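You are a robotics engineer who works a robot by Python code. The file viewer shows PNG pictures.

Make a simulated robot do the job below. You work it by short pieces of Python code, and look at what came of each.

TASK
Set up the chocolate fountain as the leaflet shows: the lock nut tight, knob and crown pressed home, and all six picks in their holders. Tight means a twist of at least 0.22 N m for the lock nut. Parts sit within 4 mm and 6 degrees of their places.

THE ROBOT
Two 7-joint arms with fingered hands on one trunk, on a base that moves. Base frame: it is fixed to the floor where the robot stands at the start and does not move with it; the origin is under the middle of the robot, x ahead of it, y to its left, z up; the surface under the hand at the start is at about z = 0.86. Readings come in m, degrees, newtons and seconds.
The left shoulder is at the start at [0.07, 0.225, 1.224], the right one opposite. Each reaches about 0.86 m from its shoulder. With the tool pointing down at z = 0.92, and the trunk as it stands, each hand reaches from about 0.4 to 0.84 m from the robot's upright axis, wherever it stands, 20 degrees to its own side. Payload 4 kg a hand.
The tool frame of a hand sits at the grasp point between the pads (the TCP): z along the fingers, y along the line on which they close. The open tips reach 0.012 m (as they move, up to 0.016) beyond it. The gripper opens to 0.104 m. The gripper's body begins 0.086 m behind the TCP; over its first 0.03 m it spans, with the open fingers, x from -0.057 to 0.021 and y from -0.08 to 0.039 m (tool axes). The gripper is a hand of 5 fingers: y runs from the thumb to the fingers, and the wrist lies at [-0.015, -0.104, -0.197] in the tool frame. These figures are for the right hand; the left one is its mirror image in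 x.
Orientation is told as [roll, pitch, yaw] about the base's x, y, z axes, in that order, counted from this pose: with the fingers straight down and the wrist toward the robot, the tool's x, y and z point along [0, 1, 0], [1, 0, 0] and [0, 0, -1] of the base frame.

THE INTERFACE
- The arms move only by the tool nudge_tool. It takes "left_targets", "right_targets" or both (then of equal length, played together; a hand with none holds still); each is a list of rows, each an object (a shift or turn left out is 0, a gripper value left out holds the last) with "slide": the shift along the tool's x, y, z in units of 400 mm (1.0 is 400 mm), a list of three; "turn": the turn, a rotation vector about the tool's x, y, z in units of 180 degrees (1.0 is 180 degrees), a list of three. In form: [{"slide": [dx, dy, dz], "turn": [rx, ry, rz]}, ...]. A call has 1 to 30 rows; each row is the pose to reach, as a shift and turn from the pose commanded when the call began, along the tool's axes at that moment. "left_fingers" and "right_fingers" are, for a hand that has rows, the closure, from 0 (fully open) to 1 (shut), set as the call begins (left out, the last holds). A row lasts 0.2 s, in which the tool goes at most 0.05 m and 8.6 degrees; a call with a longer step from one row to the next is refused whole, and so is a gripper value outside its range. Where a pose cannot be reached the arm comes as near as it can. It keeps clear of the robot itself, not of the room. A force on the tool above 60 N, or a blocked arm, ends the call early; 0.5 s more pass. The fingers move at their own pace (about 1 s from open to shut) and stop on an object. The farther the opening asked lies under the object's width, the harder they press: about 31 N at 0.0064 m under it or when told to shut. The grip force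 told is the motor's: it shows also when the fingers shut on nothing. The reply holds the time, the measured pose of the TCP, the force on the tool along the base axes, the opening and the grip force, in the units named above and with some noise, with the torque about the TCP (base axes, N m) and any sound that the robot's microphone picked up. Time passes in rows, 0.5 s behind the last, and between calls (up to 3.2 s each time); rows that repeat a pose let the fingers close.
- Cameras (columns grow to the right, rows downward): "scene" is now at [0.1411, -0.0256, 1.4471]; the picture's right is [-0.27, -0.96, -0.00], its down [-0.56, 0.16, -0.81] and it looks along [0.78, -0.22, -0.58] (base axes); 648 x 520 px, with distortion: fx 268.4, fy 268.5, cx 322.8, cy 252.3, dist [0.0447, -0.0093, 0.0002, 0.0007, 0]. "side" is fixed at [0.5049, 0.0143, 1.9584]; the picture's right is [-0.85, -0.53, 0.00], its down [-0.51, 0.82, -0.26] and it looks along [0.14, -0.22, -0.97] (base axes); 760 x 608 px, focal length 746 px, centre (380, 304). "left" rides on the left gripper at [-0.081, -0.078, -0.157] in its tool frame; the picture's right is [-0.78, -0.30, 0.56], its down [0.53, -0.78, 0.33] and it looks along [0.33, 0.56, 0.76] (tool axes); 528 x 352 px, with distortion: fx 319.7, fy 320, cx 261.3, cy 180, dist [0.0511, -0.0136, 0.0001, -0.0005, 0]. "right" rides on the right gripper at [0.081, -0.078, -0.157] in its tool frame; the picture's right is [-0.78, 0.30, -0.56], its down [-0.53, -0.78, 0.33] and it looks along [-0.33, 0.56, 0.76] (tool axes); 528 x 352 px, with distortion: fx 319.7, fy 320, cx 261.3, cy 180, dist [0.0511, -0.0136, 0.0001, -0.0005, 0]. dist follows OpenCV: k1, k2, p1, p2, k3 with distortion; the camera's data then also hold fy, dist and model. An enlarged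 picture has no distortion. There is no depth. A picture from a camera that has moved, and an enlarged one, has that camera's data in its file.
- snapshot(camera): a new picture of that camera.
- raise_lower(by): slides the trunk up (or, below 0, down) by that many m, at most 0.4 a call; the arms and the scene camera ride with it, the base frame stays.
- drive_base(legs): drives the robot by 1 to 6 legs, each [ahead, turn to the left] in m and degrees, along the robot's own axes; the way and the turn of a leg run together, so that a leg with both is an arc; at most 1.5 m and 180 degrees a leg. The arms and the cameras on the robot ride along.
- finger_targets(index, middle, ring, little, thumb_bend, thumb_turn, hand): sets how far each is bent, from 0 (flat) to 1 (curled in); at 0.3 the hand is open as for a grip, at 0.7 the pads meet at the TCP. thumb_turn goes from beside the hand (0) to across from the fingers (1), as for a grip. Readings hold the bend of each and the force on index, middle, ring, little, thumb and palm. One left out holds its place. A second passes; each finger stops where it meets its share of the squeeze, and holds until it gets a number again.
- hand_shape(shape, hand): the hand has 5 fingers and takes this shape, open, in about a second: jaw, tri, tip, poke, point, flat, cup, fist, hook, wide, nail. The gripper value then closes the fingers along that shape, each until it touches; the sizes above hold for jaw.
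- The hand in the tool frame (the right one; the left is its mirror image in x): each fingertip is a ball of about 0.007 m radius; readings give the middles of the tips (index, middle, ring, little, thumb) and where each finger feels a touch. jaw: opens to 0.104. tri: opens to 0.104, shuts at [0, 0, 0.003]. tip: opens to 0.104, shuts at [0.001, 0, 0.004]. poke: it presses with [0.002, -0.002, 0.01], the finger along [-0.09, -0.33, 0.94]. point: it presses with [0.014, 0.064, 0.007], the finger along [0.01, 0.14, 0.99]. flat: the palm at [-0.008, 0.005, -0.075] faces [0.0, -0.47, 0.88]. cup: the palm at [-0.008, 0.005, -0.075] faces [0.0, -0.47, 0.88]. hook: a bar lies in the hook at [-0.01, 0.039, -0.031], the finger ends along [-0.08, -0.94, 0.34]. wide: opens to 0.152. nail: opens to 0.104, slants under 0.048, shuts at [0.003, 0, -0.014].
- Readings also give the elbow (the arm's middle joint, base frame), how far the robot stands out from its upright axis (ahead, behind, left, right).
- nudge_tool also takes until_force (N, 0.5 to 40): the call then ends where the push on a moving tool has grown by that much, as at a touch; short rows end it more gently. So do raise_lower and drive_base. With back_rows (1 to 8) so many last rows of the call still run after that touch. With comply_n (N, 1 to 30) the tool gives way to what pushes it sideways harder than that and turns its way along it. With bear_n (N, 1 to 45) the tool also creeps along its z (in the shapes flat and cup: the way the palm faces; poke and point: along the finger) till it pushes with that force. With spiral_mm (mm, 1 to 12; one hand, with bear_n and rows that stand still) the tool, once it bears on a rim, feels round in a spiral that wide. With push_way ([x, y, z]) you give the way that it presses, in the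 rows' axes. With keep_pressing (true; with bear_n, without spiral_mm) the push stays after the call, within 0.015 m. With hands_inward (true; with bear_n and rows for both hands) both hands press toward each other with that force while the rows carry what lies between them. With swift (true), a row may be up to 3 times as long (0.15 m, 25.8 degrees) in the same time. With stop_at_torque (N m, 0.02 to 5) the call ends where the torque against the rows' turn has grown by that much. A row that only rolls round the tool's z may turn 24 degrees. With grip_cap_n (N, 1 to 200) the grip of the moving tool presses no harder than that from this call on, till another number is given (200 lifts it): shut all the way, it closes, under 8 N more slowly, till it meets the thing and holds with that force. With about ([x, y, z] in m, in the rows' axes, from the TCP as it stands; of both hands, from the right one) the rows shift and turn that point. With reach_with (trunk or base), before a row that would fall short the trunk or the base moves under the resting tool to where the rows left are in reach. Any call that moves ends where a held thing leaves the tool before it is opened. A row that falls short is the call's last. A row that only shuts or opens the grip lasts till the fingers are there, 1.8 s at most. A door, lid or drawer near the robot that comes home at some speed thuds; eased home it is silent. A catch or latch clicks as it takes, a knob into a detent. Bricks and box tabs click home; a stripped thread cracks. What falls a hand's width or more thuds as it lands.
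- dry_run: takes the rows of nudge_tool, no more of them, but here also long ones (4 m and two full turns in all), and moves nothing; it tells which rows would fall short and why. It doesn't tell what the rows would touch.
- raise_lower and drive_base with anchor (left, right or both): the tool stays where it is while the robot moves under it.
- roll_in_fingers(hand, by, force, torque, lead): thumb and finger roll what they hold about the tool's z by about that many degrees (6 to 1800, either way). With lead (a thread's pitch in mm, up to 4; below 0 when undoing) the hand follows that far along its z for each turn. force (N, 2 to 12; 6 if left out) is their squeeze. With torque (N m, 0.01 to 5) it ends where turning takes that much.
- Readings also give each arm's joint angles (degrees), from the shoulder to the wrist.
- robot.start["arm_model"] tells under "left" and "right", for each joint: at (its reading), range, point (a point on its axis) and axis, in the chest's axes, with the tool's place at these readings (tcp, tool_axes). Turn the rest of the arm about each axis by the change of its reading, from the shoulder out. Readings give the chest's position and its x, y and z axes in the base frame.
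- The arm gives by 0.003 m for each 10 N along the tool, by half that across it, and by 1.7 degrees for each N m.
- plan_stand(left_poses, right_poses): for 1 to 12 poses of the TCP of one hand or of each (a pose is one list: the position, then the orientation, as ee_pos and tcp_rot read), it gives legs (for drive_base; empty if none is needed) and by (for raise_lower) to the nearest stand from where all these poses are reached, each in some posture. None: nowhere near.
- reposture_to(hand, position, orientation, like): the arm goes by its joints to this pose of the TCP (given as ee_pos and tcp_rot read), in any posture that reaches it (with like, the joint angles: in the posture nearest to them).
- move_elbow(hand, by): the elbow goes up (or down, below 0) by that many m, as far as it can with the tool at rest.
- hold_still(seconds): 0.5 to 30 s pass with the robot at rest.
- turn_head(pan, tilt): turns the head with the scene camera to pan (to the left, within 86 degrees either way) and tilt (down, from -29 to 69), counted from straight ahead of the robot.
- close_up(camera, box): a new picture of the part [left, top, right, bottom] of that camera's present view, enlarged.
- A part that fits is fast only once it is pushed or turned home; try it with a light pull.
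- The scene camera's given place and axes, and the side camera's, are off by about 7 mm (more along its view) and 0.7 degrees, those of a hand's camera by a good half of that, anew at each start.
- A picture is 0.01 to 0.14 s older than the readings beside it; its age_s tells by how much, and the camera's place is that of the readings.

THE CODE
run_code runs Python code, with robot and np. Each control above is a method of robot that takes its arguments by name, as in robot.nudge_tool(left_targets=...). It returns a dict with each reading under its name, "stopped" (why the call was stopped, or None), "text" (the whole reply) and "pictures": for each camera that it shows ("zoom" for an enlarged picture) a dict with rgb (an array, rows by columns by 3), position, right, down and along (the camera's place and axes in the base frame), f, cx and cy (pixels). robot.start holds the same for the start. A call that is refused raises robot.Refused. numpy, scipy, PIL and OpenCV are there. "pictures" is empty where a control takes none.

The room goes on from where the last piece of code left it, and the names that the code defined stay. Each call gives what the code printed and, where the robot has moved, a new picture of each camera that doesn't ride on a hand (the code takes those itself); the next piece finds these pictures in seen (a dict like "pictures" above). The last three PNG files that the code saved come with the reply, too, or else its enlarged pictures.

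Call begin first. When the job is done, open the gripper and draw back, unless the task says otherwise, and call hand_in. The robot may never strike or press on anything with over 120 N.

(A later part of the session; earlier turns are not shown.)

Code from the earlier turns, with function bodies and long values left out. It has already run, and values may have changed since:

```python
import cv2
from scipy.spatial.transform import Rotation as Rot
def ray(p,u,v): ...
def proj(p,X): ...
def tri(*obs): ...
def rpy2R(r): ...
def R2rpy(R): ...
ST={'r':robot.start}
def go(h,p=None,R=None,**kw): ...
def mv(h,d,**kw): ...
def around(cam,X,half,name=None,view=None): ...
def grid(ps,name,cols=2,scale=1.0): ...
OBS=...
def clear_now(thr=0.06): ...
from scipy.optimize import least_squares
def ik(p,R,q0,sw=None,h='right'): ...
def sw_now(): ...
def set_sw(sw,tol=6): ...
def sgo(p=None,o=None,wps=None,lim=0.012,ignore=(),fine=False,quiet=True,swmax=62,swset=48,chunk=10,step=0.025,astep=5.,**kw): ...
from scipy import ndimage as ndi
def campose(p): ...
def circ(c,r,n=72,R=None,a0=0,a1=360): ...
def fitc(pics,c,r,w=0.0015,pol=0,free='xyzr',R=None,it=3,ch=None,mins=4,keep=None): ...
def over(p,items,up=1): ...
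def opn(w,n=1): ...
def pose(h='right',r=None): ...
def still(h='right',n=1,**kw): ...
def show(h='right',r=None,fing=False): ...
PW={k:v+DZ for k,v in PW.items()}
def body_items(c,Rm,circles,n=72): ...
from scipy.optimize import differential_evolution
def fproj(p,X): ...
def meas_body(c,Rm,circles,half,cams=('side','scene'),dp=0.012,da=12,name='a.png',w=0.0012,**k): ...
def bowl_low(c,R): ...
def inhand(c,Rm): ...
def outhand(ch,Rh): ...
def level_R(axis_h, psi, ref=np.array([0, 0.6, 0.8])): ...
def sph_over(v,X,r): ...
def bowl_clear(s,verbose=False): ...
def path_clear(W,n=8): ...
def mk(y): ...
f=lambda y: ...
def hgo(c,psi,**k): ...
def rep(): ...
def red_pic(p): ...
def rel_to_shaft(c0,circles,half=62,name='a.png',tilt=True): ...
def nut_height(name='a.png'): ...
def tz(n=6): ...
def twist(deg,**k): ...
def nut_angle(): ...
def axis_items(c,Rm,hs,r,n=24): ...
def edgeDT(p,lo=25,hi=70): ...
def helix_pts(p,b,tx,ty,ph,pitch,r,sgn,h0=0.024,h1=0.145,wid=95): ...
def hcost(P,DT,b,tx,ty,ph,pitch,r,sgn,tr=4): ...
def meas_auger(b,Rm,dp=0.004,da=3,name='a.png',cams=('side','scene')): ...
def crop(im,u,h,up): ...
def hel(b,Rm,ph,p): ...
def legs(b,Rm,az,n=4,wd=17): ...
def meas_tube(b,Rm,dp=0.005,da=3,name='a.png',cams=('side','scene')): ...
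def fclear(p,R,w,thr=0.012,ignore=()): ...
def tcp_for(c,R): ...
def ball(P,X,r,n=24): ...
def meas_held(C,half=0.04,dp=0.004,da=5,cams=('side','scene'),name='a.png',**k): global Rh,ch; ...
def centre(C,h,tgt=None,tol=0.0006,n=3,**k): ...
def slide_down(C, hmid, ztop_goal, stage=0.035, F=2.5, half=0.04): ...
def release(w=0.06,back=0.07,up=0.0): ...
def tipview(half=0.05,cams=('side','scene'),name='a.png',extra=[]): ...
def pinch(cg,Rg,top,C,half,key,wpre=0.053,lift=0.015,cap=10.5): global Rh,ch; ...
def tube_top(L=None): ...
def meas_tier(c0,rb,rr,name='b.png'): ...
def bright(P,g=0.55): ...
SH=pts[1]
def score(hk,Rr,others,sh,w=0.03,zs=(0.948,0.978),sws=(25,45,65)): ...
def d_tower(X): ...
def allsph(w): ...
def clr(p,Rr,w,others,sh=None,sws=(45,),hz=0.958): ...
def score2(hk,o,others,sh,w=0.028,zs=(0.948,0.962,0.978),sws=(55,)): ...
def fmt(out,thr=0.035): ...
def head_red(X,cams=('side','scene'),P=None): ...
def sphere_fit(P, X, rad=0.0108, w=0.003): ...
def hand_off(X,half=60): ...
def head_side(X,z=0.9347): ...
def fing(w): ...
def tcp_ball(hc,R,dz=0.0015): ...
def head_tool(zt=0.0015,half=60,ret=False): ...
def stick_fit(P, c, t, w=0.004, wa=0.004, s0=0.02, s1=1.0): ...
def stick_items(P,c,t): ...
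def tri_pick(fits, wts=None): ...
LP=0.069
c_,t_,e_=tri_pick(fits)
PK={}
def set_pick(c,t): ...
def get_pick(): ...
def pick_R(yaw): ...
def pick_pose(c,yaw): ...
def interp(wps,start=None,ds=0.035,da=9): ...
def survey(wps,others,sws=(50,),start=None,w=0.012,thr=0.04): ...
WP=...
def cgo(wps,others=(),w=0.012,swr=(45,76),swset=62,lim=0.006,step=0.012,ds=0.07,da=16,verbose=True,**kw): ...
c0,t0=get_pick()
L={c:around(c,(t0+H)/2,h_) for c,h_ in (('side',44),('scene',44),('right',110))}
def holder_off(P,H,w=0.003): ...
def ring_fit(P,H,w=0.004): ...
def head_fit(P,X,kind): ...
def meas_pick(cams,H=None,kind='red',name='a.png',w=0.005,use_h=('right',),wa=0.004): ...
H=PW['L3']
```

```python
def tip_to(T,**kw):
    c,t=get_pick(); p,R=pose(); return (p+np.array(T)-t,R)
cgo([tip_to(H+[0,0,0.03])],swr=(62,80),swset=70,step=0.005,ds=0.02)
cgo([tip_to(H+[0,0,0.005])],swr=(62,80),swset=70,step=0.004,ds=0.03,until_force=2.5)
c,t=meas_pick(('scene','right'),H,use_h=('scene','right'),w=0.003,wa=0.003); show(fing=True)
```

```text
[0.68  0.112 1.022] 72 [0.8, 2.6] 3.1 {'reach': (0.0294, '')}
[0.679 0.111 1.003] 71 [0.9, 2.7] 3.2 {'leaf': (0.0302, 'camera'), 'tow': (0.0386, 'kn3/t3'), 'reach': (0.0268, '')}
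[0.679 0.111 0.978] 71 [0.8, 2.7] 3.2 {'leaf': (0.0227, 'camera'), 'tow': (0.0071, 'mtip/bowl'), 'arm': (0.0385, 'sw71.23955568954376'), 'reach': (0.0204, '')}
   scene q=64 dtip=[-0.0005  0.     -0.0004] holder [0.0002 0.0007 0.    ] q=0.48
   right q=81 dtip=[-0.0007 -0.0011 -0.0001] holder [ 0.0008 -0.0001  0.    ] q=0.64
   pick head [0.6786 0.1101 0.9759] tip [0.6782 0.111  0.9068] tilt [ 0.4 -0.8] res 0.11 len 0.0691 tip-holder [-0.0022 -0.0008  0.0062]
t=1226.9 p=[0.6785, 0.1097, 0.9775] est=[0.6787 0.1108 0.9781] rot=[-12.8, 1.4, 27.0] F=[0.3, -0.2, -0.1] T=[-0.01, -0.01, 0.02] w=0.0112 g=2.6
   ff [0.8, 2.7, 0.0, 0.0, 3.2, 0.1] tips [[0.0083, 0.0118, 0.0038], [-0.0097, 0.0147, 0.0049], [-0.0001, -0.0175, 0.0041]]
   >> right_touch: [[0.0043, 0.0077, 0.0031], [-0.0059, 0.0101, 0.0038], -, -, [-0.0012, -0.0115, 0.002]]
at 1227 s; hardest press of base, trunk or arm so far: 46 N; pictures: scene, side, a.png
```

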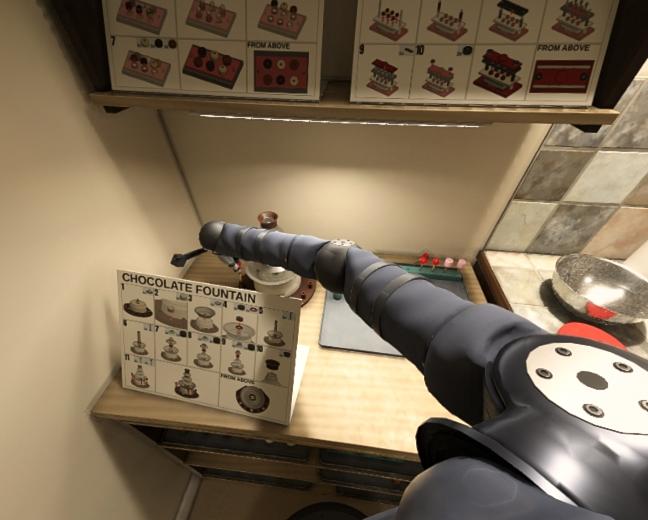

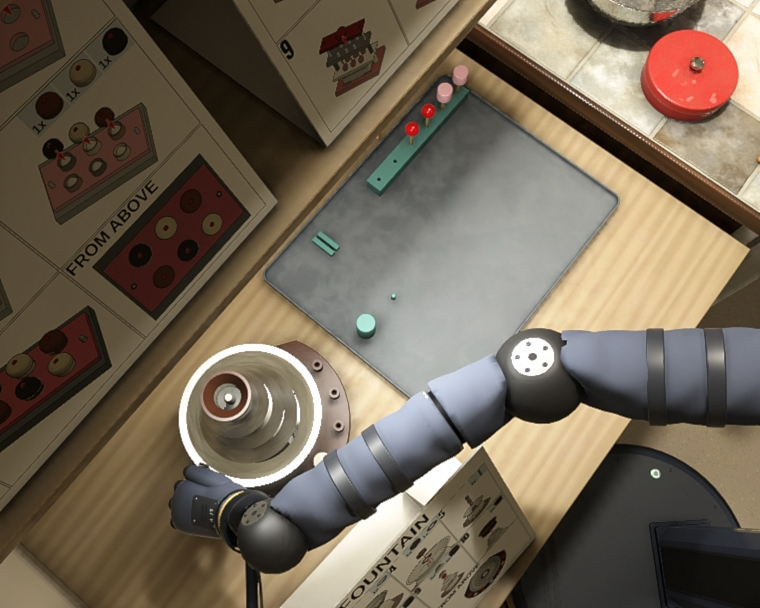

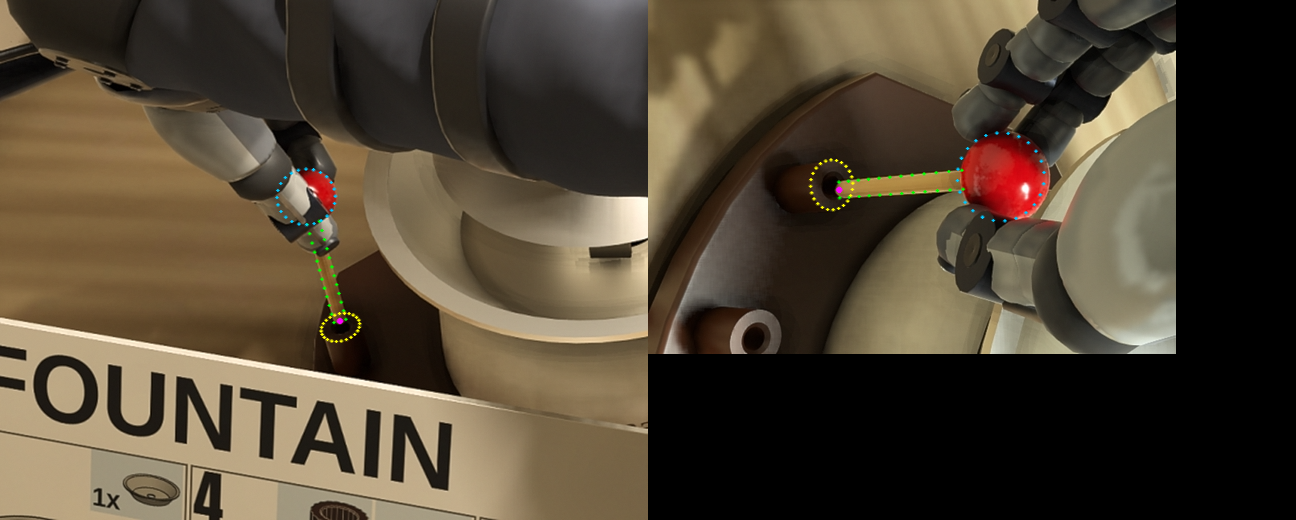

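```python
PW['L3']=PW['L3']+[0.0001,0.0004,0]; H=PW['L3']
def home_in(H,cams,kind='red',use_h=('scene','right'),hgt=0.003,tol=0.0007):
    for i in range(4):
        p,R=tip_to(H+[0,0,hgt]); go('right',p,R,step=0.002,quiet=True)
        c,t=meas_pick(cams,H,kind,use_h=use_h,w=0.003,wa=0.003)
        if np.linalg.norm((t-H)[:2])<tol: return True
    return False
ok=home_in(H,('scene','right'))
if ok:
    r=mv('right',[0,0,-0.008],step=0.0015,until_force=2); show(fing=True); head_tool()
    c0,t0=get_pick(); L={c:around(c,(c0+t0)/2,h_) for c,h_ in (('scene',40),('right',105))}
    grid([over(v,stick_items(v,c0,t0)) for v in L.values()],'b.png')
```

```text
scene q=62 dtip=[0.0004 0.0008 0.0007] holder [ 0.0002 -0.0004  0.    ] q=0.51
   right q=81 dtip=[ 0.0009 -0.0004  0.0006] holder [ 0.0005 -0.0016  0.    ] q=0.59
   pick head [0.682  0.1124 0.9717] tip [0.6813 0.1133 0.9034] tilt [ 0.5 -0.8] res 0.19 len 0.0684 tip-holder [0.0009 0.001  0.0028]
   scene q=63 dtip=[ 0.0001 -0.0005 -0.0001] holder [-0.0016  0.0001  0.    ] q=0.38
   right q=81 dtip=[-0.0001 -0.0012  0.0003] holder [ 0.0004 -0.0013  0.    ] q=0.55
   pick head [0.6805 0.1113 0.9725] tip [0.6806 0.1119 0.9032] tilt [-0.  -0.5] res 0.16 len 0.0694 tip-holder [ 0.0002 -0.0004  0.0026]
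t=1230.2 p=[0.6789, 0.1115, 0.9676] est=[0.6799 0.1112 0.967 ] rot=[-12.8, 1.4, 27.0] F=[-0.1, -0.5, -1.0] T=[0.0, 0.0, -0.01] w=0.0111 g=2.2
   >> right_touch: [[0.0049, 0.0083, 0.0027], [-0.007, 0.0105, 0.0048], -, -, [-0.0014, -0.0112, 0.0033]]
t=1230.2 p=[0.6789, 0.1115, 0.9676] est=[0.6799 0.1112 0.967 ] rot=[-12.8, 1.4, 27.0] F=[-0.1, -0.5, -1.0] T=[0.0, 0.0, -0.01] w=0.0111 g=2.2
   ff [0.8, 2.7, 0.1, 0.1, 3.1, 0.0] tips [[0.0083, 0.0118, 0.0038], [-0.0097, 0.0147, 0.0049], [-0.0001, -0.0175, 0.0041]]
   >> right_touch: [[0.0049, 0.0083, 0.0027], [-0.007, 0.0105, 0.0048], -, -, [-0.0014, -0.0112, 0.0033]]
   head in tool: perp [-0.0008 -0.0004  0.0018] on x=0 [ 0.     -0.0012  0.0002] r 0.0107 52
at 1230 s; hardest press of base, trunk or arm so far: 46 N; pictures: scene, side, a.png, b.png
```

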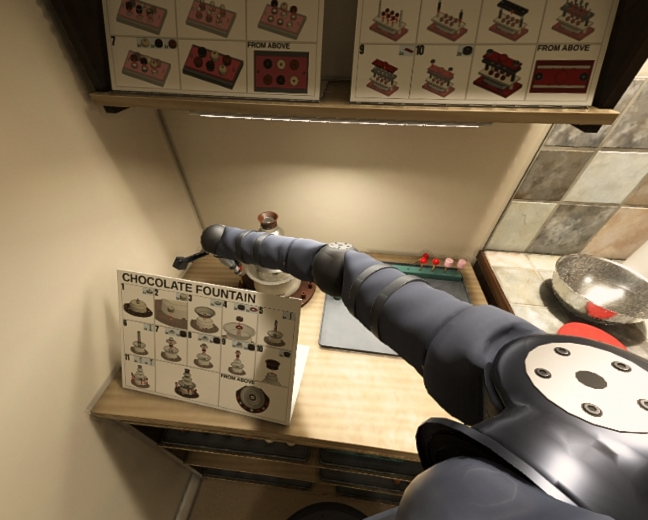

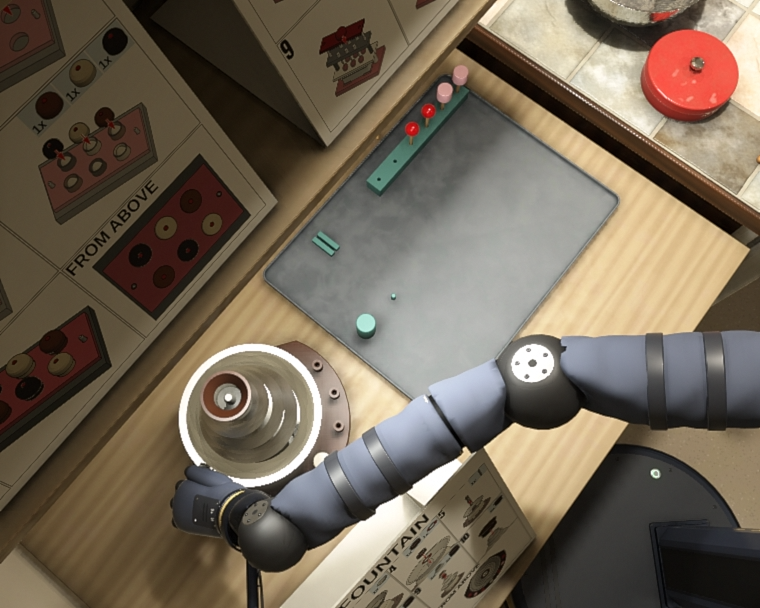

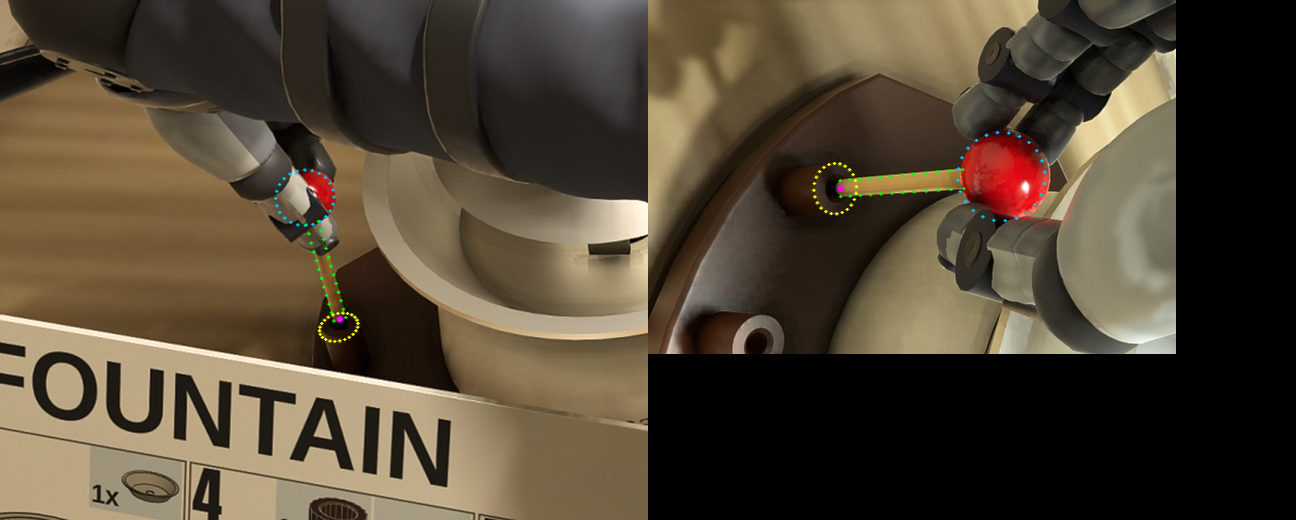

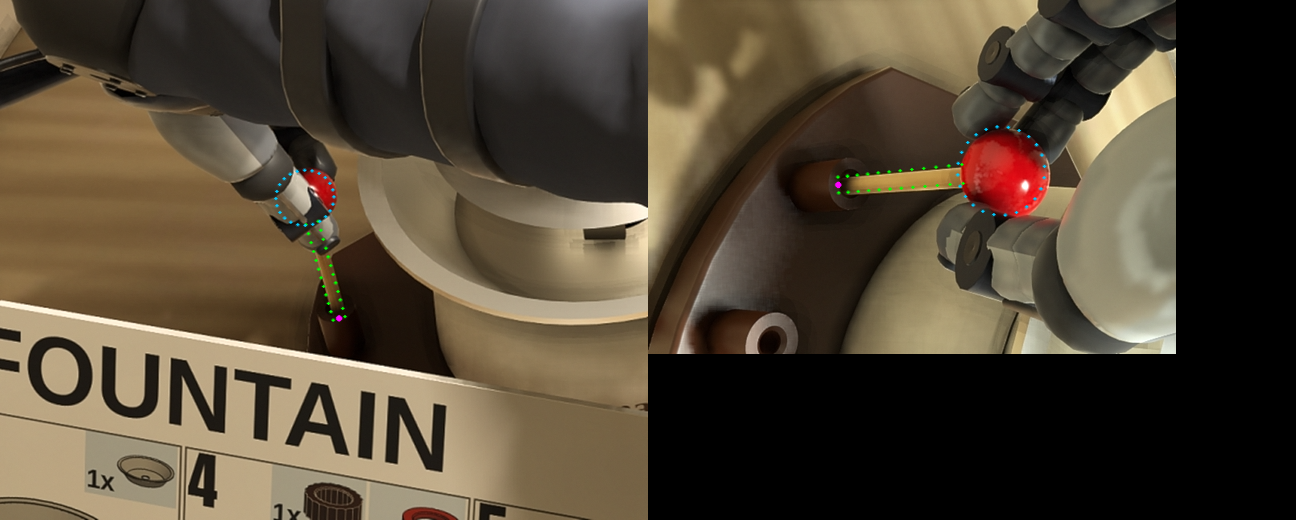

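```python
cgo([tip_to(H-[0,0,0.016])],swr=(62,80),swset=70,step=0.002,ds=0.03,until_force=2,lim=0.004); show(fing=True); head_tool()
for i in range(3):
    r=mv('right',[0,0,-0.002],step=0.001,until_force=1.8,quiet=True); r=still(n=3); show(fing=True); h=head_tool(); print('   depth',(H-get_pick()[1])[2],fmt(clr(*pose(),0.012,[],SH,(sw_now(),)),0.02))
    if r['right_mean force'][2]>0.6 or h[2]<0.0008: break
c0,t0=get_pick(); L={c:around(c,(c0+t0)/2,h_) for c,h_ in (('scene',40),('right',105))}
grid([over(v,stick_items(v,c0,t0)) for v in L.values()],'b.png')
```

```text
[0.68  0.111 0.956] 71 [0.8, 2.7] 3.1 {'leaf': (0.0267, 'camera'), 'tow': (0.011, 'mDIP/bowl'), 'arm': (0.0245, 'sw70.87251464021233'), 'reach': (0.0127, '')}
t=1232.0 p=[0.6781, 0.111, 0.9564] est=[0.6797 0.1114 0.9564] rot=[-12.8, 1.4, 27.0] F=[-0.4, -0.1, -0.2] T=[-0.02, 0.05, -0.04] w=0.0111 g=2.3
   ff [0.8, 2.7, 0.0, 0.1, 3.1, 0.0] tips [[0.0083, 0.0118, 0.0038], [-0.0097, 0.0147, 0.0049], [-0.0001, -0.0175, 0.0041]]
   >> right_touch: [[0.0046, 0.0083, 0.0027], [-0.0058, 0.0101, 0.0043], -, -, [-0.0011, -0.0116, 0.0036]]
   head in tool: perp [-0.0008 -0.0003  0.0018] on x=0 [ 0.     -0.0011  0.0003] r 0.0107 50
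t=1233.6 p=[0.6798, 0.1113, 0.9549] est=[0.6797 0.1114 0.9544] rot=[-12.8, 1.4, 27.0] F=[0.6, 0.7, -0.8] T=[-0.05, 0.0, -0.02] w=0.0111 g=2.7
   ff [0.7, 2.7, 0.1, 0.0, 3.2, 0.0] tips [[0.0083, 0.0118, 0.0038], [-0.0097, 0.0147, 0.0049], [-0.0001, -0.0175, 0.0041]]
   >> right_mean force: [-0.14, -0.06, -0.01] | right_touch: [[0.005, 0.008, 0.0034], [-0.0049, 0.0104, 0.0043], -, -, [-0.0008, -0.011, 0.0034]]
   head in tool: perp [-0.0006 -0.0001  0.0017] on x=0 [ 0.     -0.0007  0.0005] r 0.0104 51
   depth 0.01794642368712318 {'tow': (0.0112, 'mDIP/bowl'), 'reach': (0.0121, '')}
t=1235.2 p=[0.6799, 0.1121, 0.9512] est=[0.6797 0.1115 0.9523] rot=[-12.8, 1.4, 27.0] F=[0.0, 0.1, -0.3] T=[0.02, -0.01, 0.0] w=0.0111 g=2.7
   ff [0.8, 2.7, 0.0, 0.0, 3.2, 0.0] tips [[0.0083, 0.0118, 0.0038], [-0.0097, 0.0147, 0.0049], [-0.0001, -0.0175, 0.0041]]
   >> right_mean force: [-0.33, 0.06, 0.11] | right_touch: [[0.0055, 0.0084, 0.0029], [-0.0062, 0.0101, 0.0048], -, -, [-0.0004, -0.0104, 0.0031]]
   head in tool: perp [-0.0006 -0.      0.0017] on x=0 [ 0.     -0.0006  0.0005] r 0.0104 50
   depth 0.02010120957789796 {'tow': (0.0117, 'mDIP/bowl'), 'reach': (0.0113, '')}
t=1236.7 p=[0.6802, 0.1123, 0.9507] est=[0.6798 0.1116 0.9504] rot=[-12.8, 1.4, 27.0] F=[-0.4, 0.5, 1.2] T=[-0.02, -0.03, -0.02] w=0.0111 g=2.8
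   ff [0.7, 2.5, 0.0, 0.0, 3.1, 0.0] tips [[0.0083, 0.0118, 0.0038], [-0.0097, 0.0147, 0.0049], [-0.0001, -0.0175, 0.0041]]
   >> right_mean force: [0.12, 0.08, 0.95] | right_touch: [[0.0052, 0.0077, 0.0026], [-0.0062, 0.0102, 0.003], -, -, [-0.0017, -0.0106, 0.0031]]
   head in tool: perp [-0.0008  0.0001  0.0016] on x=0 [ 0.     -0.0007  0.    ] r 0.0105 49
   depth 0.022024145433536924 {'tow': (0.0102, 'rmid/bowl'), 'reach': (0.0106, '')}
at 1237 s; hardest press of base, trunk or arm so far: 46 N; pictures: scene, side, b.png
```

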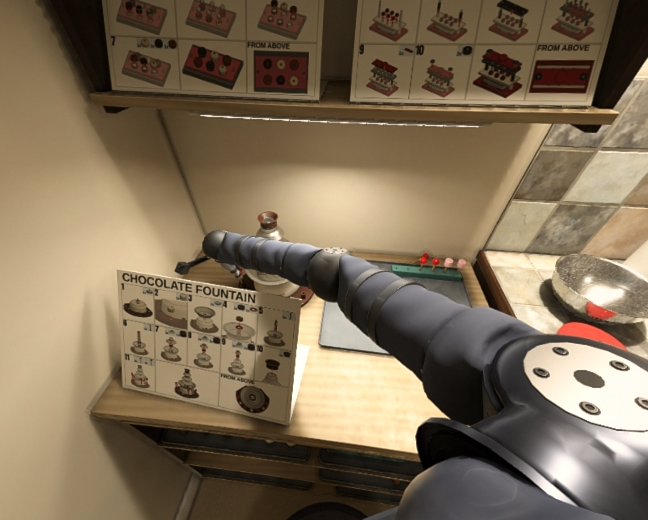

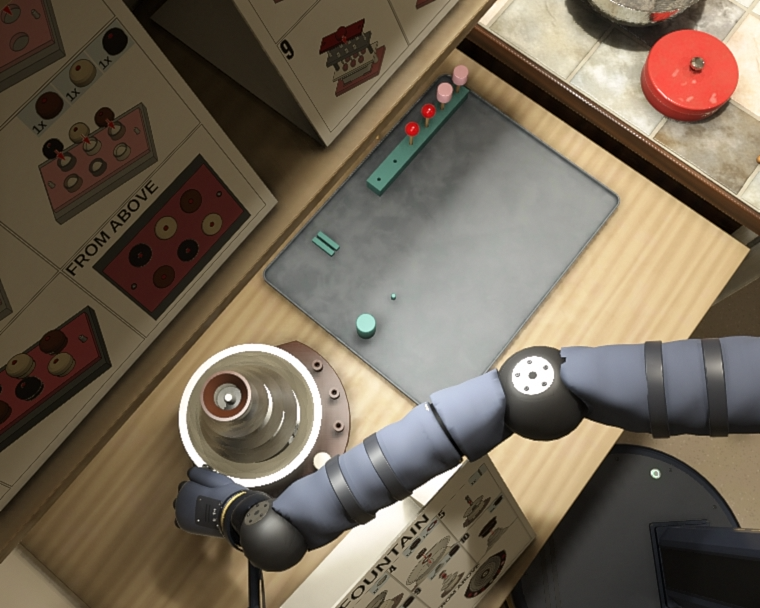

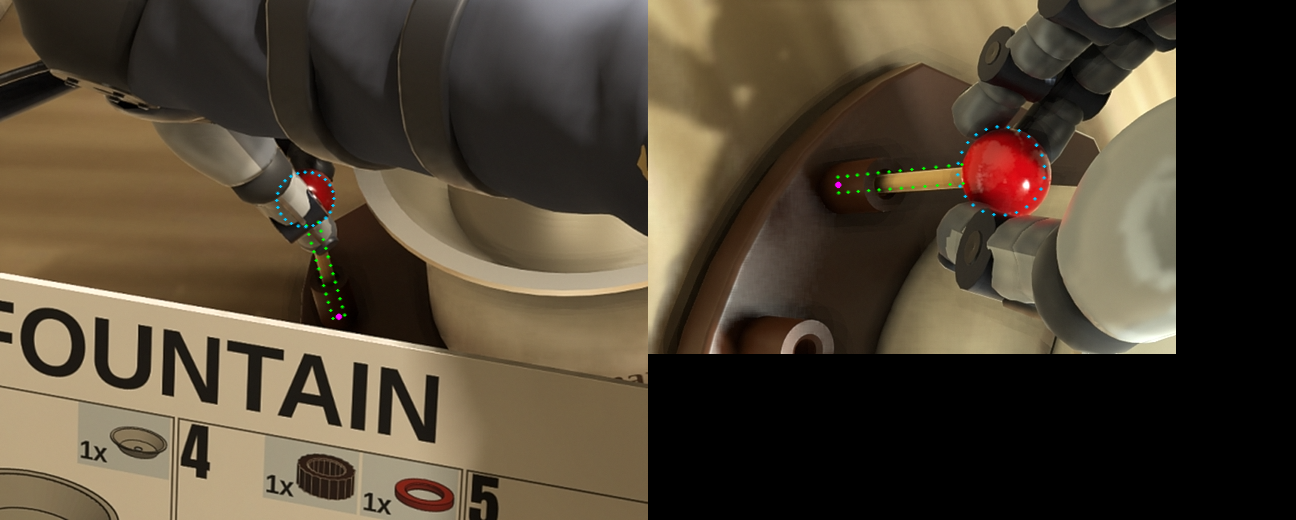

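```python
opn(0.028); show(fing=True)
p,R=pose()
cgo([(p+[0,0,0.03],R)],w=0.028,swr=(55,80),swset=70,step=0.003,ds=0.04,until_force=2.5,lim=0.003)
cgo([(p+[0,0,0.09],R)],w=0.028,swr=(55,80),swset=70,step=0.01)
X=H+[0,0,0.0475]
L={c:around(c,X-[0,0,0.02],h_) for c,h_ in (('scene',40),('right',90))}
obs=[(P,*proj(P,sphere_fit(P,X,w=0.005)[0])[0]) for P in L.values()]; print(tri(*obs),X)
grid([v['rgb'] for v in L.values()],'b.png')
```

```text
t=1238.1 p=[0.6796, 0.1115, 0.9511] est=[0.6798 0.1116 0.9504] rot=[-12.8, 1.4, 27.0] F=[0.3, -0.1, 0.6] T=[-0.02, 0.02, 0.01] w=0.0264 g=0.0
   ff [0.1, 0.0, 0.0, 0.0, 0.0, 0.0] tips [[0.0092, 0.0213, 0.0036], [-0.0091, 0.0205, 0.0038], [-0.0001, -0.0222, 0.0023]]
   >> right_mean force: [-0.28, 0.15, 0.26]
[0.68  0.112 0.98 ] 70 [0.1, 0.0] 0.0 {'leaf': (0.0238, 'camera'), 'tow': (0.0098, 'ttip/bowl'), 'arm': (0.0391, 'sw70.19516697754179'), 'reach': (0.0195, '')}
[0.68  0.112 1.04 ] 71 [0.0, 0.1] 0.0 {'reach': (0.0332, '')}
(array([0.6807, 0.1124, 0.9494]), array([0.0001, 0.0001])) [0.6804 0.1123 0.9481]
at 1243 s; hardest press of base, trunk or arm so far: 46 N; pictures: scene, side, b.png
```

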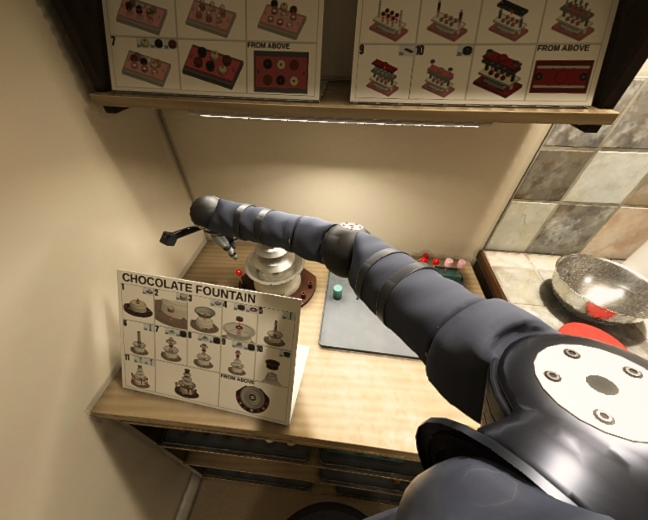

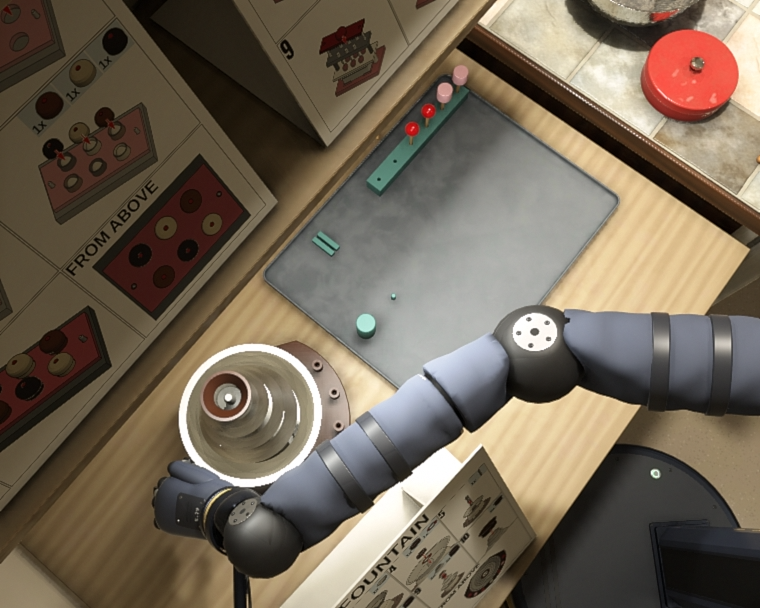

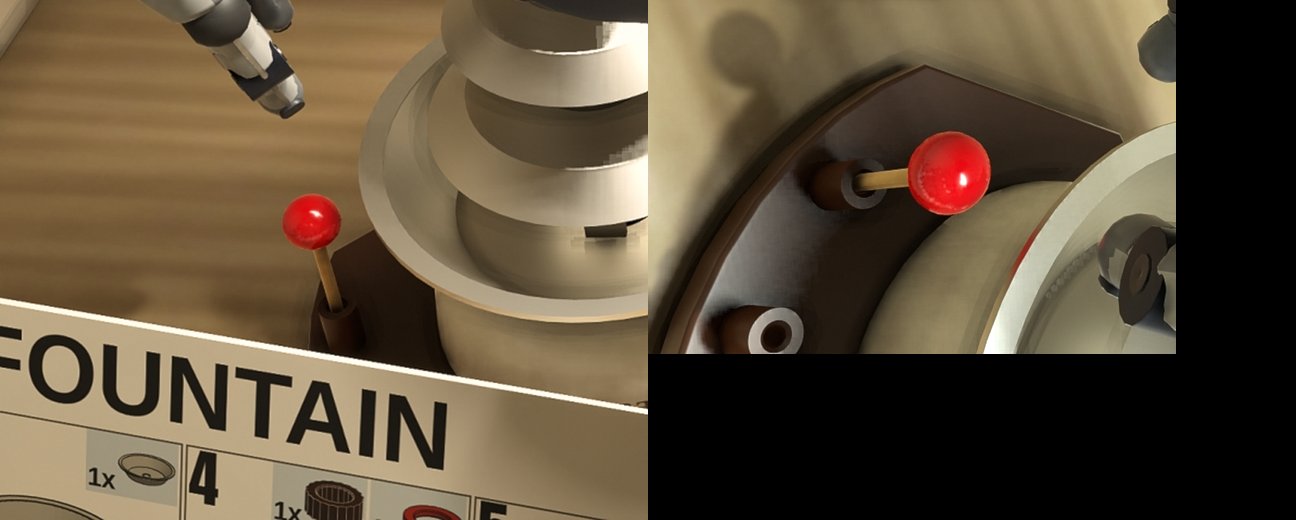

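```python
R=pose()[1]; o=R2rpy(R)
def P_(p,o): return np.array(p,float),rpy2R(o)
cgo([P_([0.635,0.106,1.06],[-10,1,40]),P_([0.59,0.04,1.07],[-6,0,55]),P_([0.59,-0.03,1.07],[-4,0,55])],others=('L3',),w=0.028,step=0.02,verbose=False)
X=np.array([0.737,-0.587,0.93]); L={c:around(c,X,44) for c in ('side','scene')}; Ps=list(L.values()); its=[]
for k,c in (('k1',(0.7392,-0.5677)),('k2',(0.7341,-0.6065))):
    best=None
    for dz in (-0.002,0,0.002):
        a=fitc(Ps,np.r_[c,0.9435+dz],0.0105,0.0012,0,'xyzr')
        if best is None or a[2]>best[2]: best=a
    print(k,best); PW[k]=best[0][:3]; its+=[circ(best[0][:3],best[0][3],n=24),circ(best[0][:3]-[0,0,0.02],0.011,n=24)]
F_=around('scene',np.array([0.82,-0.51,0.87]),30)
grid([over(P,its) for P in Ps],'a.png'); grid([F_['rgb']],'b.png',cols=1,scale=1.3)
```

```text
k1 (array([ 0.7382, -0.5667,  0.9458,  0.0114]), 0.06, 110)
Traceback (most recent call last):
  File "code193", line 8, in <module>
    a=fitc(Ps,np.r_[c,0.9435+dz],0.0105,0.0012,0,'xyzr')
  File "code31", line 37, in fitc
    e,ok=edges(p,x[:3],x[3],w*(0.65**k),pol,R,ch=ch,mins=mins)
         ~~~~~^^^^^^^^^^^^^^^^^^^^^^^^^^^^^^^^^^^^^^^^^^^^^^^^
  File "code31", line 26, in edges
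    v=cv2.remap(im,P[...,0].astype(np.float32),P[...,1].astype(np.float32),cv2.INTER_CUBIC)
cv2.error: OpenCV(4.12.0) /io/opencv/modules/imgproc/src/imgwarp.cpp:1713: error: (-215:Assertion failed) dst.cols < SHRT_MAX && dst.rows < SHRT_MAX && src.cols < SHRT_MAX && src.rows < SHRT_MAX in function 'remap'
at 1249 s; hardest press of base, trunk or arm so far: 46 N; pictures: scene, side, 2025_zoom.png, 2027_zoom.png
```

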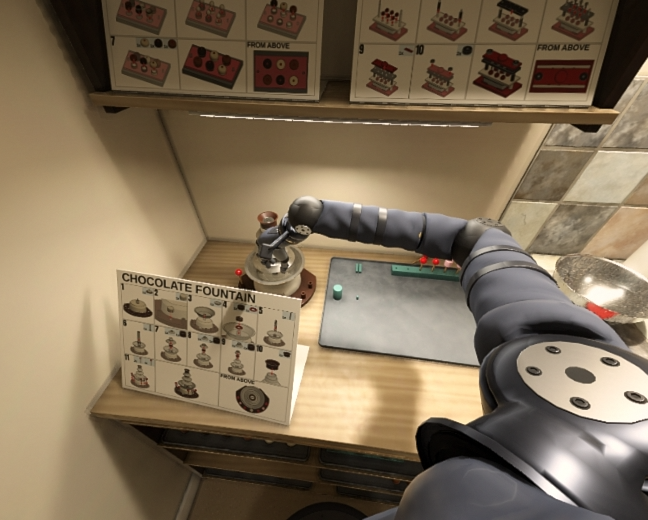

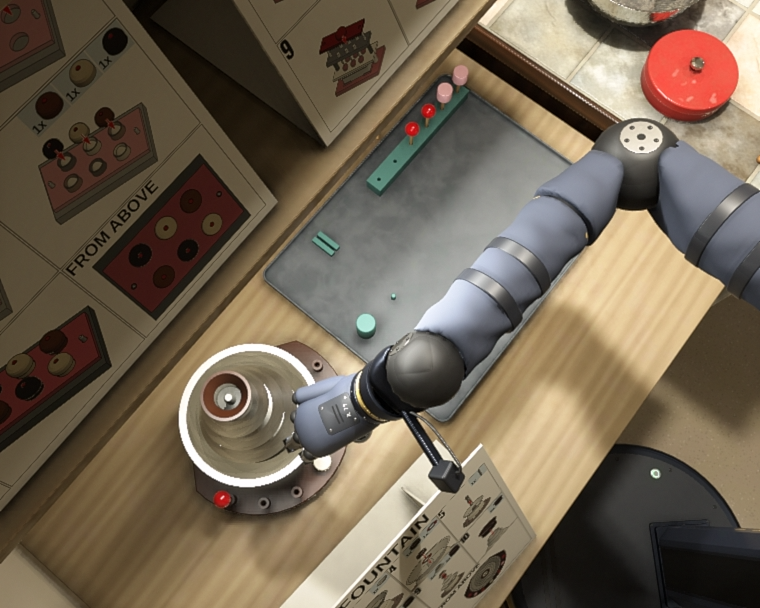

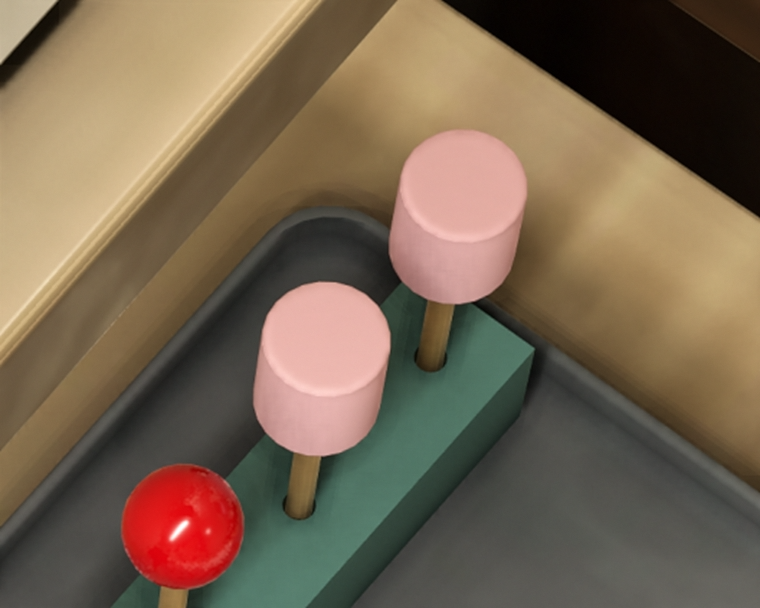

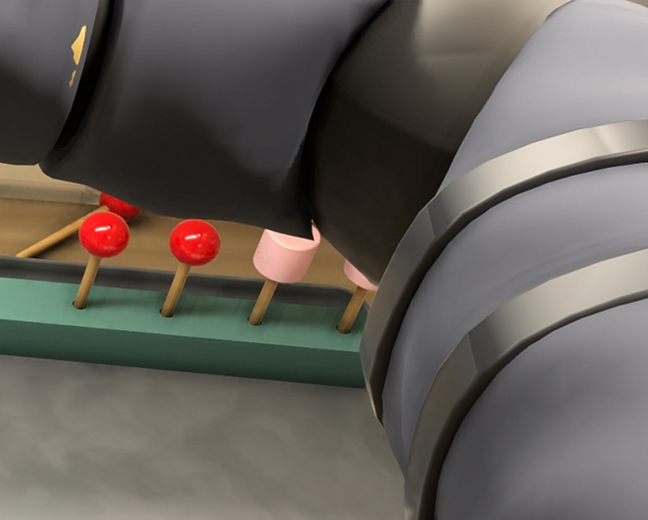

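```python
print(sw_now()); set_sw(42); print(sw_now(),fmt(clr(*pose(),0.028,['L3'],SH,(sw_now(),)),0.08))
from scipy.spatial import ConvexHull
CYL=[0.0115,0.0225]
def cyl_sil(P,X,ax=np.array([0,0,1.]),r=None,h=None,n=72):
    r=r or CYL[0]; h=h or CYL[1]; b=0.0012
    a1=np.cross(ax,[1,0,0]); a1/=np.linalg.norm(a1); a2=np.cross(ax,a1); t=np.linspace(0,2*np.pi,60,endpoint=False)[:,None]; U=np.cos(t)*a1+np.sin(t)*a2
    Y=np.vstack([X+U*rr+ax*hh for rr,hh in ((r,h/2-b),(r-b,h/2),(r,-h/2+b),(r-b,-h/2))]); u=proj(P,Y); V=u[ConvexHull(u).vertices]; V=np.vstack([V,V[:1]])
    s=np.r_[0,np.cumsum(np.linalg.norm(np.diff(V,axis=0),axis=1))]; q=np.linspace(0,s[-1],n,endpoint=False); pts=np.c_[np.interp(q,s,V[:,0]),np.interp(q,s,V[:,1])]
    tg=np.roll(pts,-1,0)-np.roll(pts,1,0); nr=np.c_[tg[:,1],-tg[:,0]]; nr/=np.linalg.norm(nr,axis=1)[:,None]; nr*=np.sign(((pts-pts.mean(0))*nr).sum(1))[:,None]
    return pts,nr,Y
def pinkness(P):
    g=P['rgb'].astype(np.float32); return cv2.GaussianBlur(np.clip((g[...,0]+g[...,2]-2*g[...,1])/(g.mean(2)+25)*150,-30,45),(0,0),1.0)
def sil_score(g,pts,nr,e=2.5):
    f=lambda u: ndi.map_coordinates(g,[u[:,1],u[:,0]],order=1,mode='nearest'); return np.clip(f(pts-nr*e)-f(pts+nr*e),-10,30).mean()
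def cyl_fit(P,X,w=0.004,ax=None,full=False):
    if ax is None:
        ax=np.array([0,0,1.])
        if PK.get('held'): c,t=get_pick(); ax=(c-t)/np.linalg.norm(c-t)
    g=pinkness(P); pts,nr,_=cyl_sil(P,X,ax); o=campose(P)[0]; D=np.linalg.norm(X-o); k=P['f']/D*w
    s=differential_evolution(lambda y:-sil_score(g,pts+y,nr),[(-k,k)]*2,popsize=14,maxiter=30,seed=0,tol=1e-4,polish=False)
    oo,d=ray(P,*(proj(P,X)[0]+s.x)); Y=oo+d*D/np.linalg.norm(d)
    return (Y,-s.fun) if full else Y
X=np.array([0.737,-0.587,0.93]); L={c:around(c,X,44) for c in ('side','scene')}; Ps=list(L.values()); G=[pinkness(P) for P in Ps]; its=[]
from scipy.optimize import minimize
for k,c in (('k1',(0.7383,-0.5668)),('k2',(0.733,-0.6064))):
    f=lambda y:-sum(sil_score(g,*cyl_sil(P,y[:3]/1000,r=y[3]/1000,h=y[4]/1000)[:2]) for P,g in zip(Ps,G))
    x0=np.r_[c,0.9345,0.0115,0.0225]*1000
    s=minimize(f,x0,method='Nelder-Mead',options=dict(initial_simplex=np.vstack([x0,x0+np.eye(5)*0.7]),xatol=0.02,fatol=0.01)); print(k,s.x,s.fun); PW[k]=s.x[:3]/1000; CYL=list(s.x[3:]/1000); its.append(cyl_sil(Ps[0],PW[k])[2][::3])
F_=around('scene',np.array([0.82,-0.51,0.87]),30)
grid([over(P,its) for P in Ps],'a.png'); grid([F_['rgb']],'b.png',cols=1,scale=1.3)
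```

```text
77.87567811460231
44.13781124591172 {'tow': (0.0469, 'kn3/cr')}
k1 [ 737.9772 -566.6915  935.9911   11.7533   21.9872] -59.88824462890625
k2 [ 733.  -606.4  935.2   11.5   22.5] -60.0
at 1250 s; hardest press of base, trunk or arm so far: 46 N; pictures: scene, side, a.png, b.png
```

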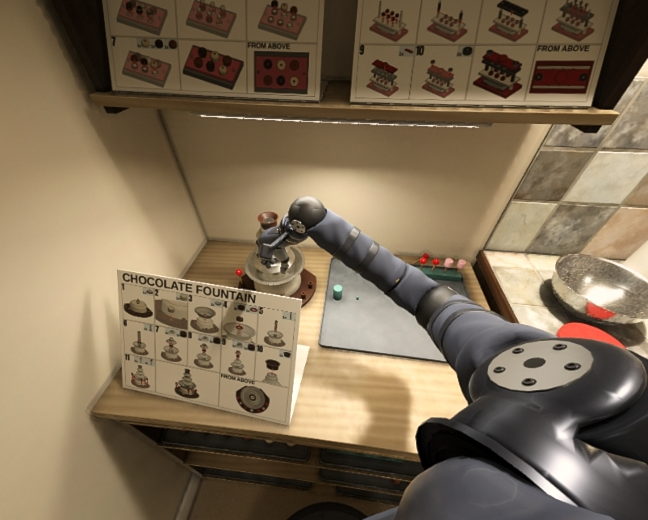

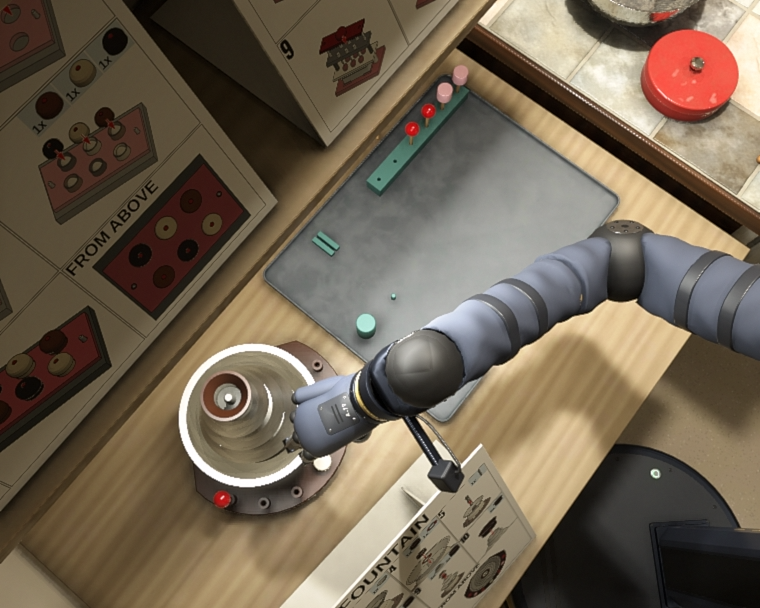

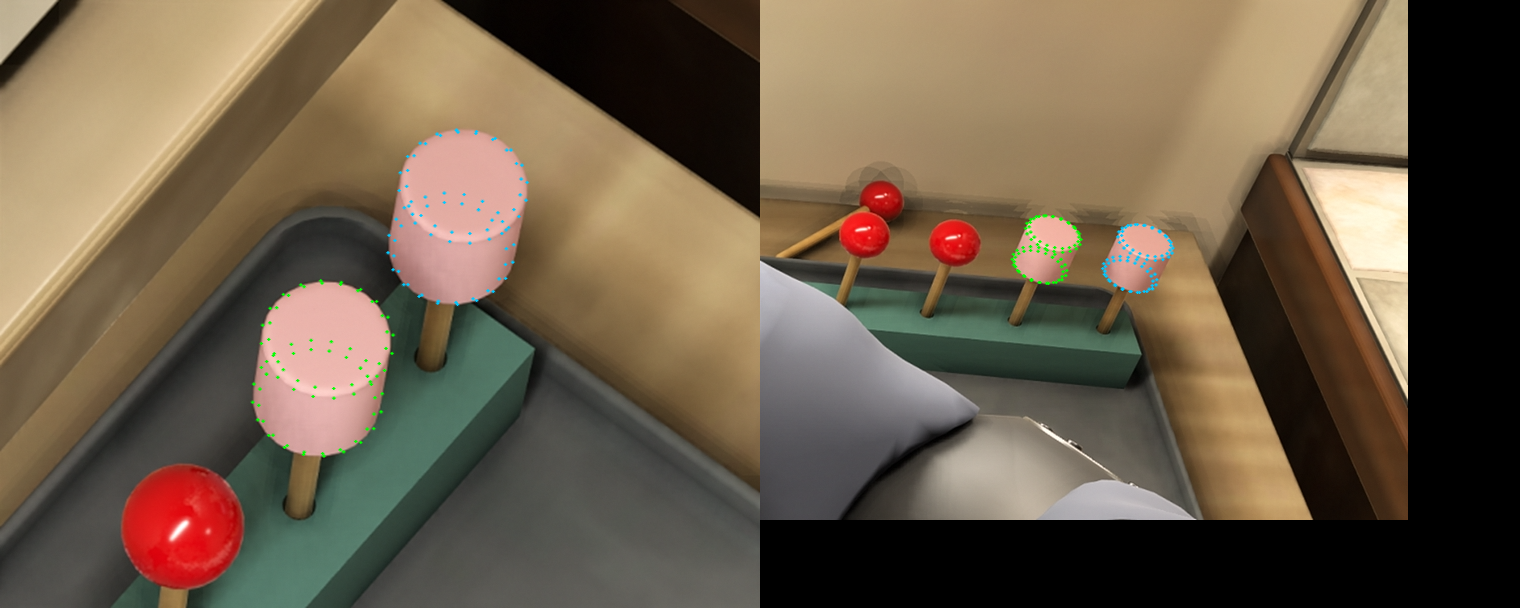

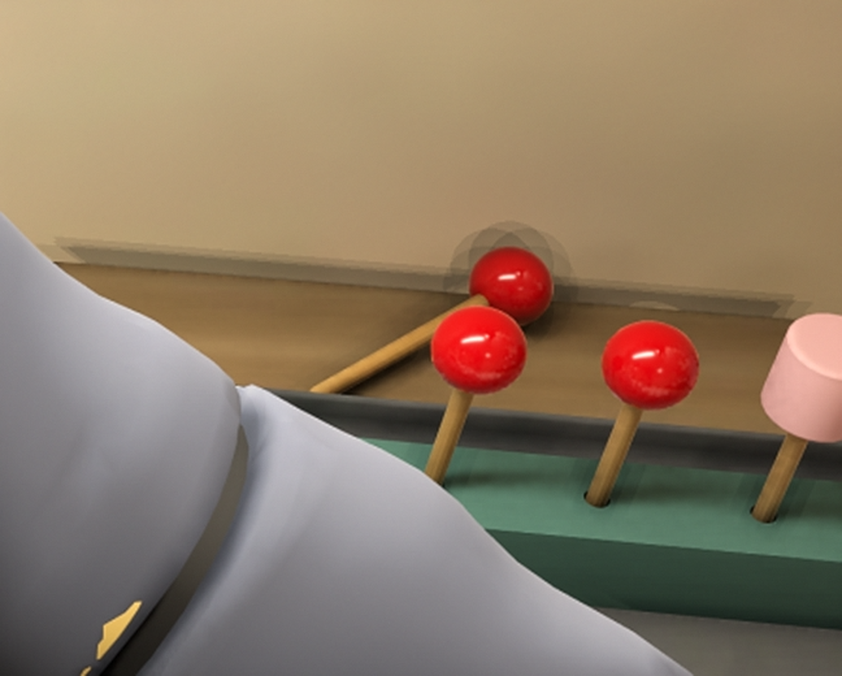

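```python
def sil_score(g,pts,nr,e=2.0):
    f=lambda u: ndi.map_coordinates(g,[u[:,1],u[:,0]],order=1,mode='nearest'); return np.clip(f(pts-nr*e)-f(pts+nr*e),-10,60).mean()
PW['k1']=np.array([0.7382,-0.5667,0.9353]); PW['k2']=np.array([0.733,-0.6064,0.9353]); CYL=[0.0115,0.0225]
ZP=(0.954,0.965,0.982,1.0,1.025,1.05)
for pm in (0.1,5,10):
    s=differential_evolution(lambda o:-score2('L2',o,['L3'],SH,w=0.027,zs=ZP,sws=(68,))[0],[(-30,30),(-pm,pm),(0,110)],popsize=8,maxiter=25,seed=1,polish=False,tol=1e-3)
    o=s.x.round(0); print(o,round(-s.fun,4),fmt(score2('L2',o,['L3'],SH,w=0.027,zs=ZP,sws=(68,))[1]))
for o in ([0,0,50],[0,0,55],[-2,3,52],[2,3,50],[3,0,45]): print(o,fmt(score2('L2',o,['L3'],SH,w=0.027,zs=ZP,sws=(68,))[1]))
```

```text
[-2. -0. 58.] 0.0101 {'leaf': (0.0109, 'camera'), 'tow': (0.0063, 'tIP/bowl'), 'L3': (0.0062, 'mDIP')}
[-0. -3. 56.] 0.0106 {'leaf': (0.0114, 'camera'), 'tow': (0.0095, 'palm2/t2'), 'L3': (0.0067, 'mDIP')}
[-0. -3. 56.] 0.0106 {'leaf': (0.0114, 'camera'), 'tow': (0.0095, 'palm2/t2'), 'L3': (0.0067, 'mDIP')}
[0, 0, 50] {'leaf': (0.0107, 'camera'), 'tow': (0.009, 'kn3/t2'), 'L3': (0.0048, 'mDIP')}
[0, 0, 55] {'leaf': (0.0142, 'camera'), 'tow': (0.0112, 'palm2/t3'), 'L3': (0.0053, 'mDIP')}
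[-2, 3, 52] {'leaf': (0.0107, 'camera'), 'tow': (0.0088, 'ttip/bowl'), 'L3': (0.004, 'mDIP')}
[2, 3, 50] {'leaf': (0.0216, 'camera'), 'tow': (0.0084, 'kn3/t2'), 'L3': (0.0031, 'mDIP')}
[3, 0, 45] {'leaf': (0.0163, 'camera'), 'tow': (0.0023, 'kn3/t2'), 'L3': (0.0042, 'mDIP')}
at 1250 s; hardest press of base, trunk or arm so far: 46 N; pictures: none, as the robot has not moved
```

```python
OBS['pL3']=(PW['L3'][:2],0.011,0.96); OBS['p5']=(PW['k1'][:2],0.0115,0.947); OBS['p6']=(PW['k2'][:2],0.0115,0.947)
opn(0.038)
cgo([P_([0.60,-0.12,1.07],[0,0,45]),P_([0.63,-0.3,1.06],[0,0,15])],w=0.038,swr=(30,62),swset=45,step=0.02,verbose=False)
def pink_off(X):
    P=around('right',X,62); Y,q=cyl_fit(P,X,w=0.005,full=True); o=campose(P)[0]; Z=o+(Y-o)*(X[2]-o[2])/(Y[2]-o[2]); print('   pink seen at',Z-X,round(q,1)); return Z-X,P,Y
def tcp_pink(hc,R,up=0.005): return np.array(hc)+[0,0,up]-R[:,2]*0.0035-R[:,1]*0.001
hc=PW['k1']; Rg=rpy2R([0,-1,-7.6]); PK['held']=False
r=sgo(wps=[([0.69,-0.52,1.02],Rg),(tcp_pink(hc,Rg)+[0,0,0.022],Rg)],quiet=False); print(sw_now(),clear_now(),r['right_joint angles'])
dz_,P,Y=pink_off(hc)
grid([over(P,[cyl_sil(P,Y)[2][::3]])],'a.png',cols=1)
```

```text
t=1262.3 p=[0.7385, -0.5672, 0.9665] est=[ 0.7374 -0.5667  0.9659] rot=[-0.3, -1.1, -7.4] F=[0.7, 0.9, 0.8] T=[0.01, 0.0, -0.02] w=0.0347 g=0.0
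53.653901966533944 {'p5': (0.05, 'thumbmid'), 'p6': (0.049, 'ringf')} [-3.1, 55.8, 26.7, 62.2, 45.6, -53.5, 6.0]
   pink seen at [-0.0003  0.0008  0.    ] 38.4
at 1262 s; hardest press of base, trunk or arm so far: 46 N; pictures: scene, side, a.png
```

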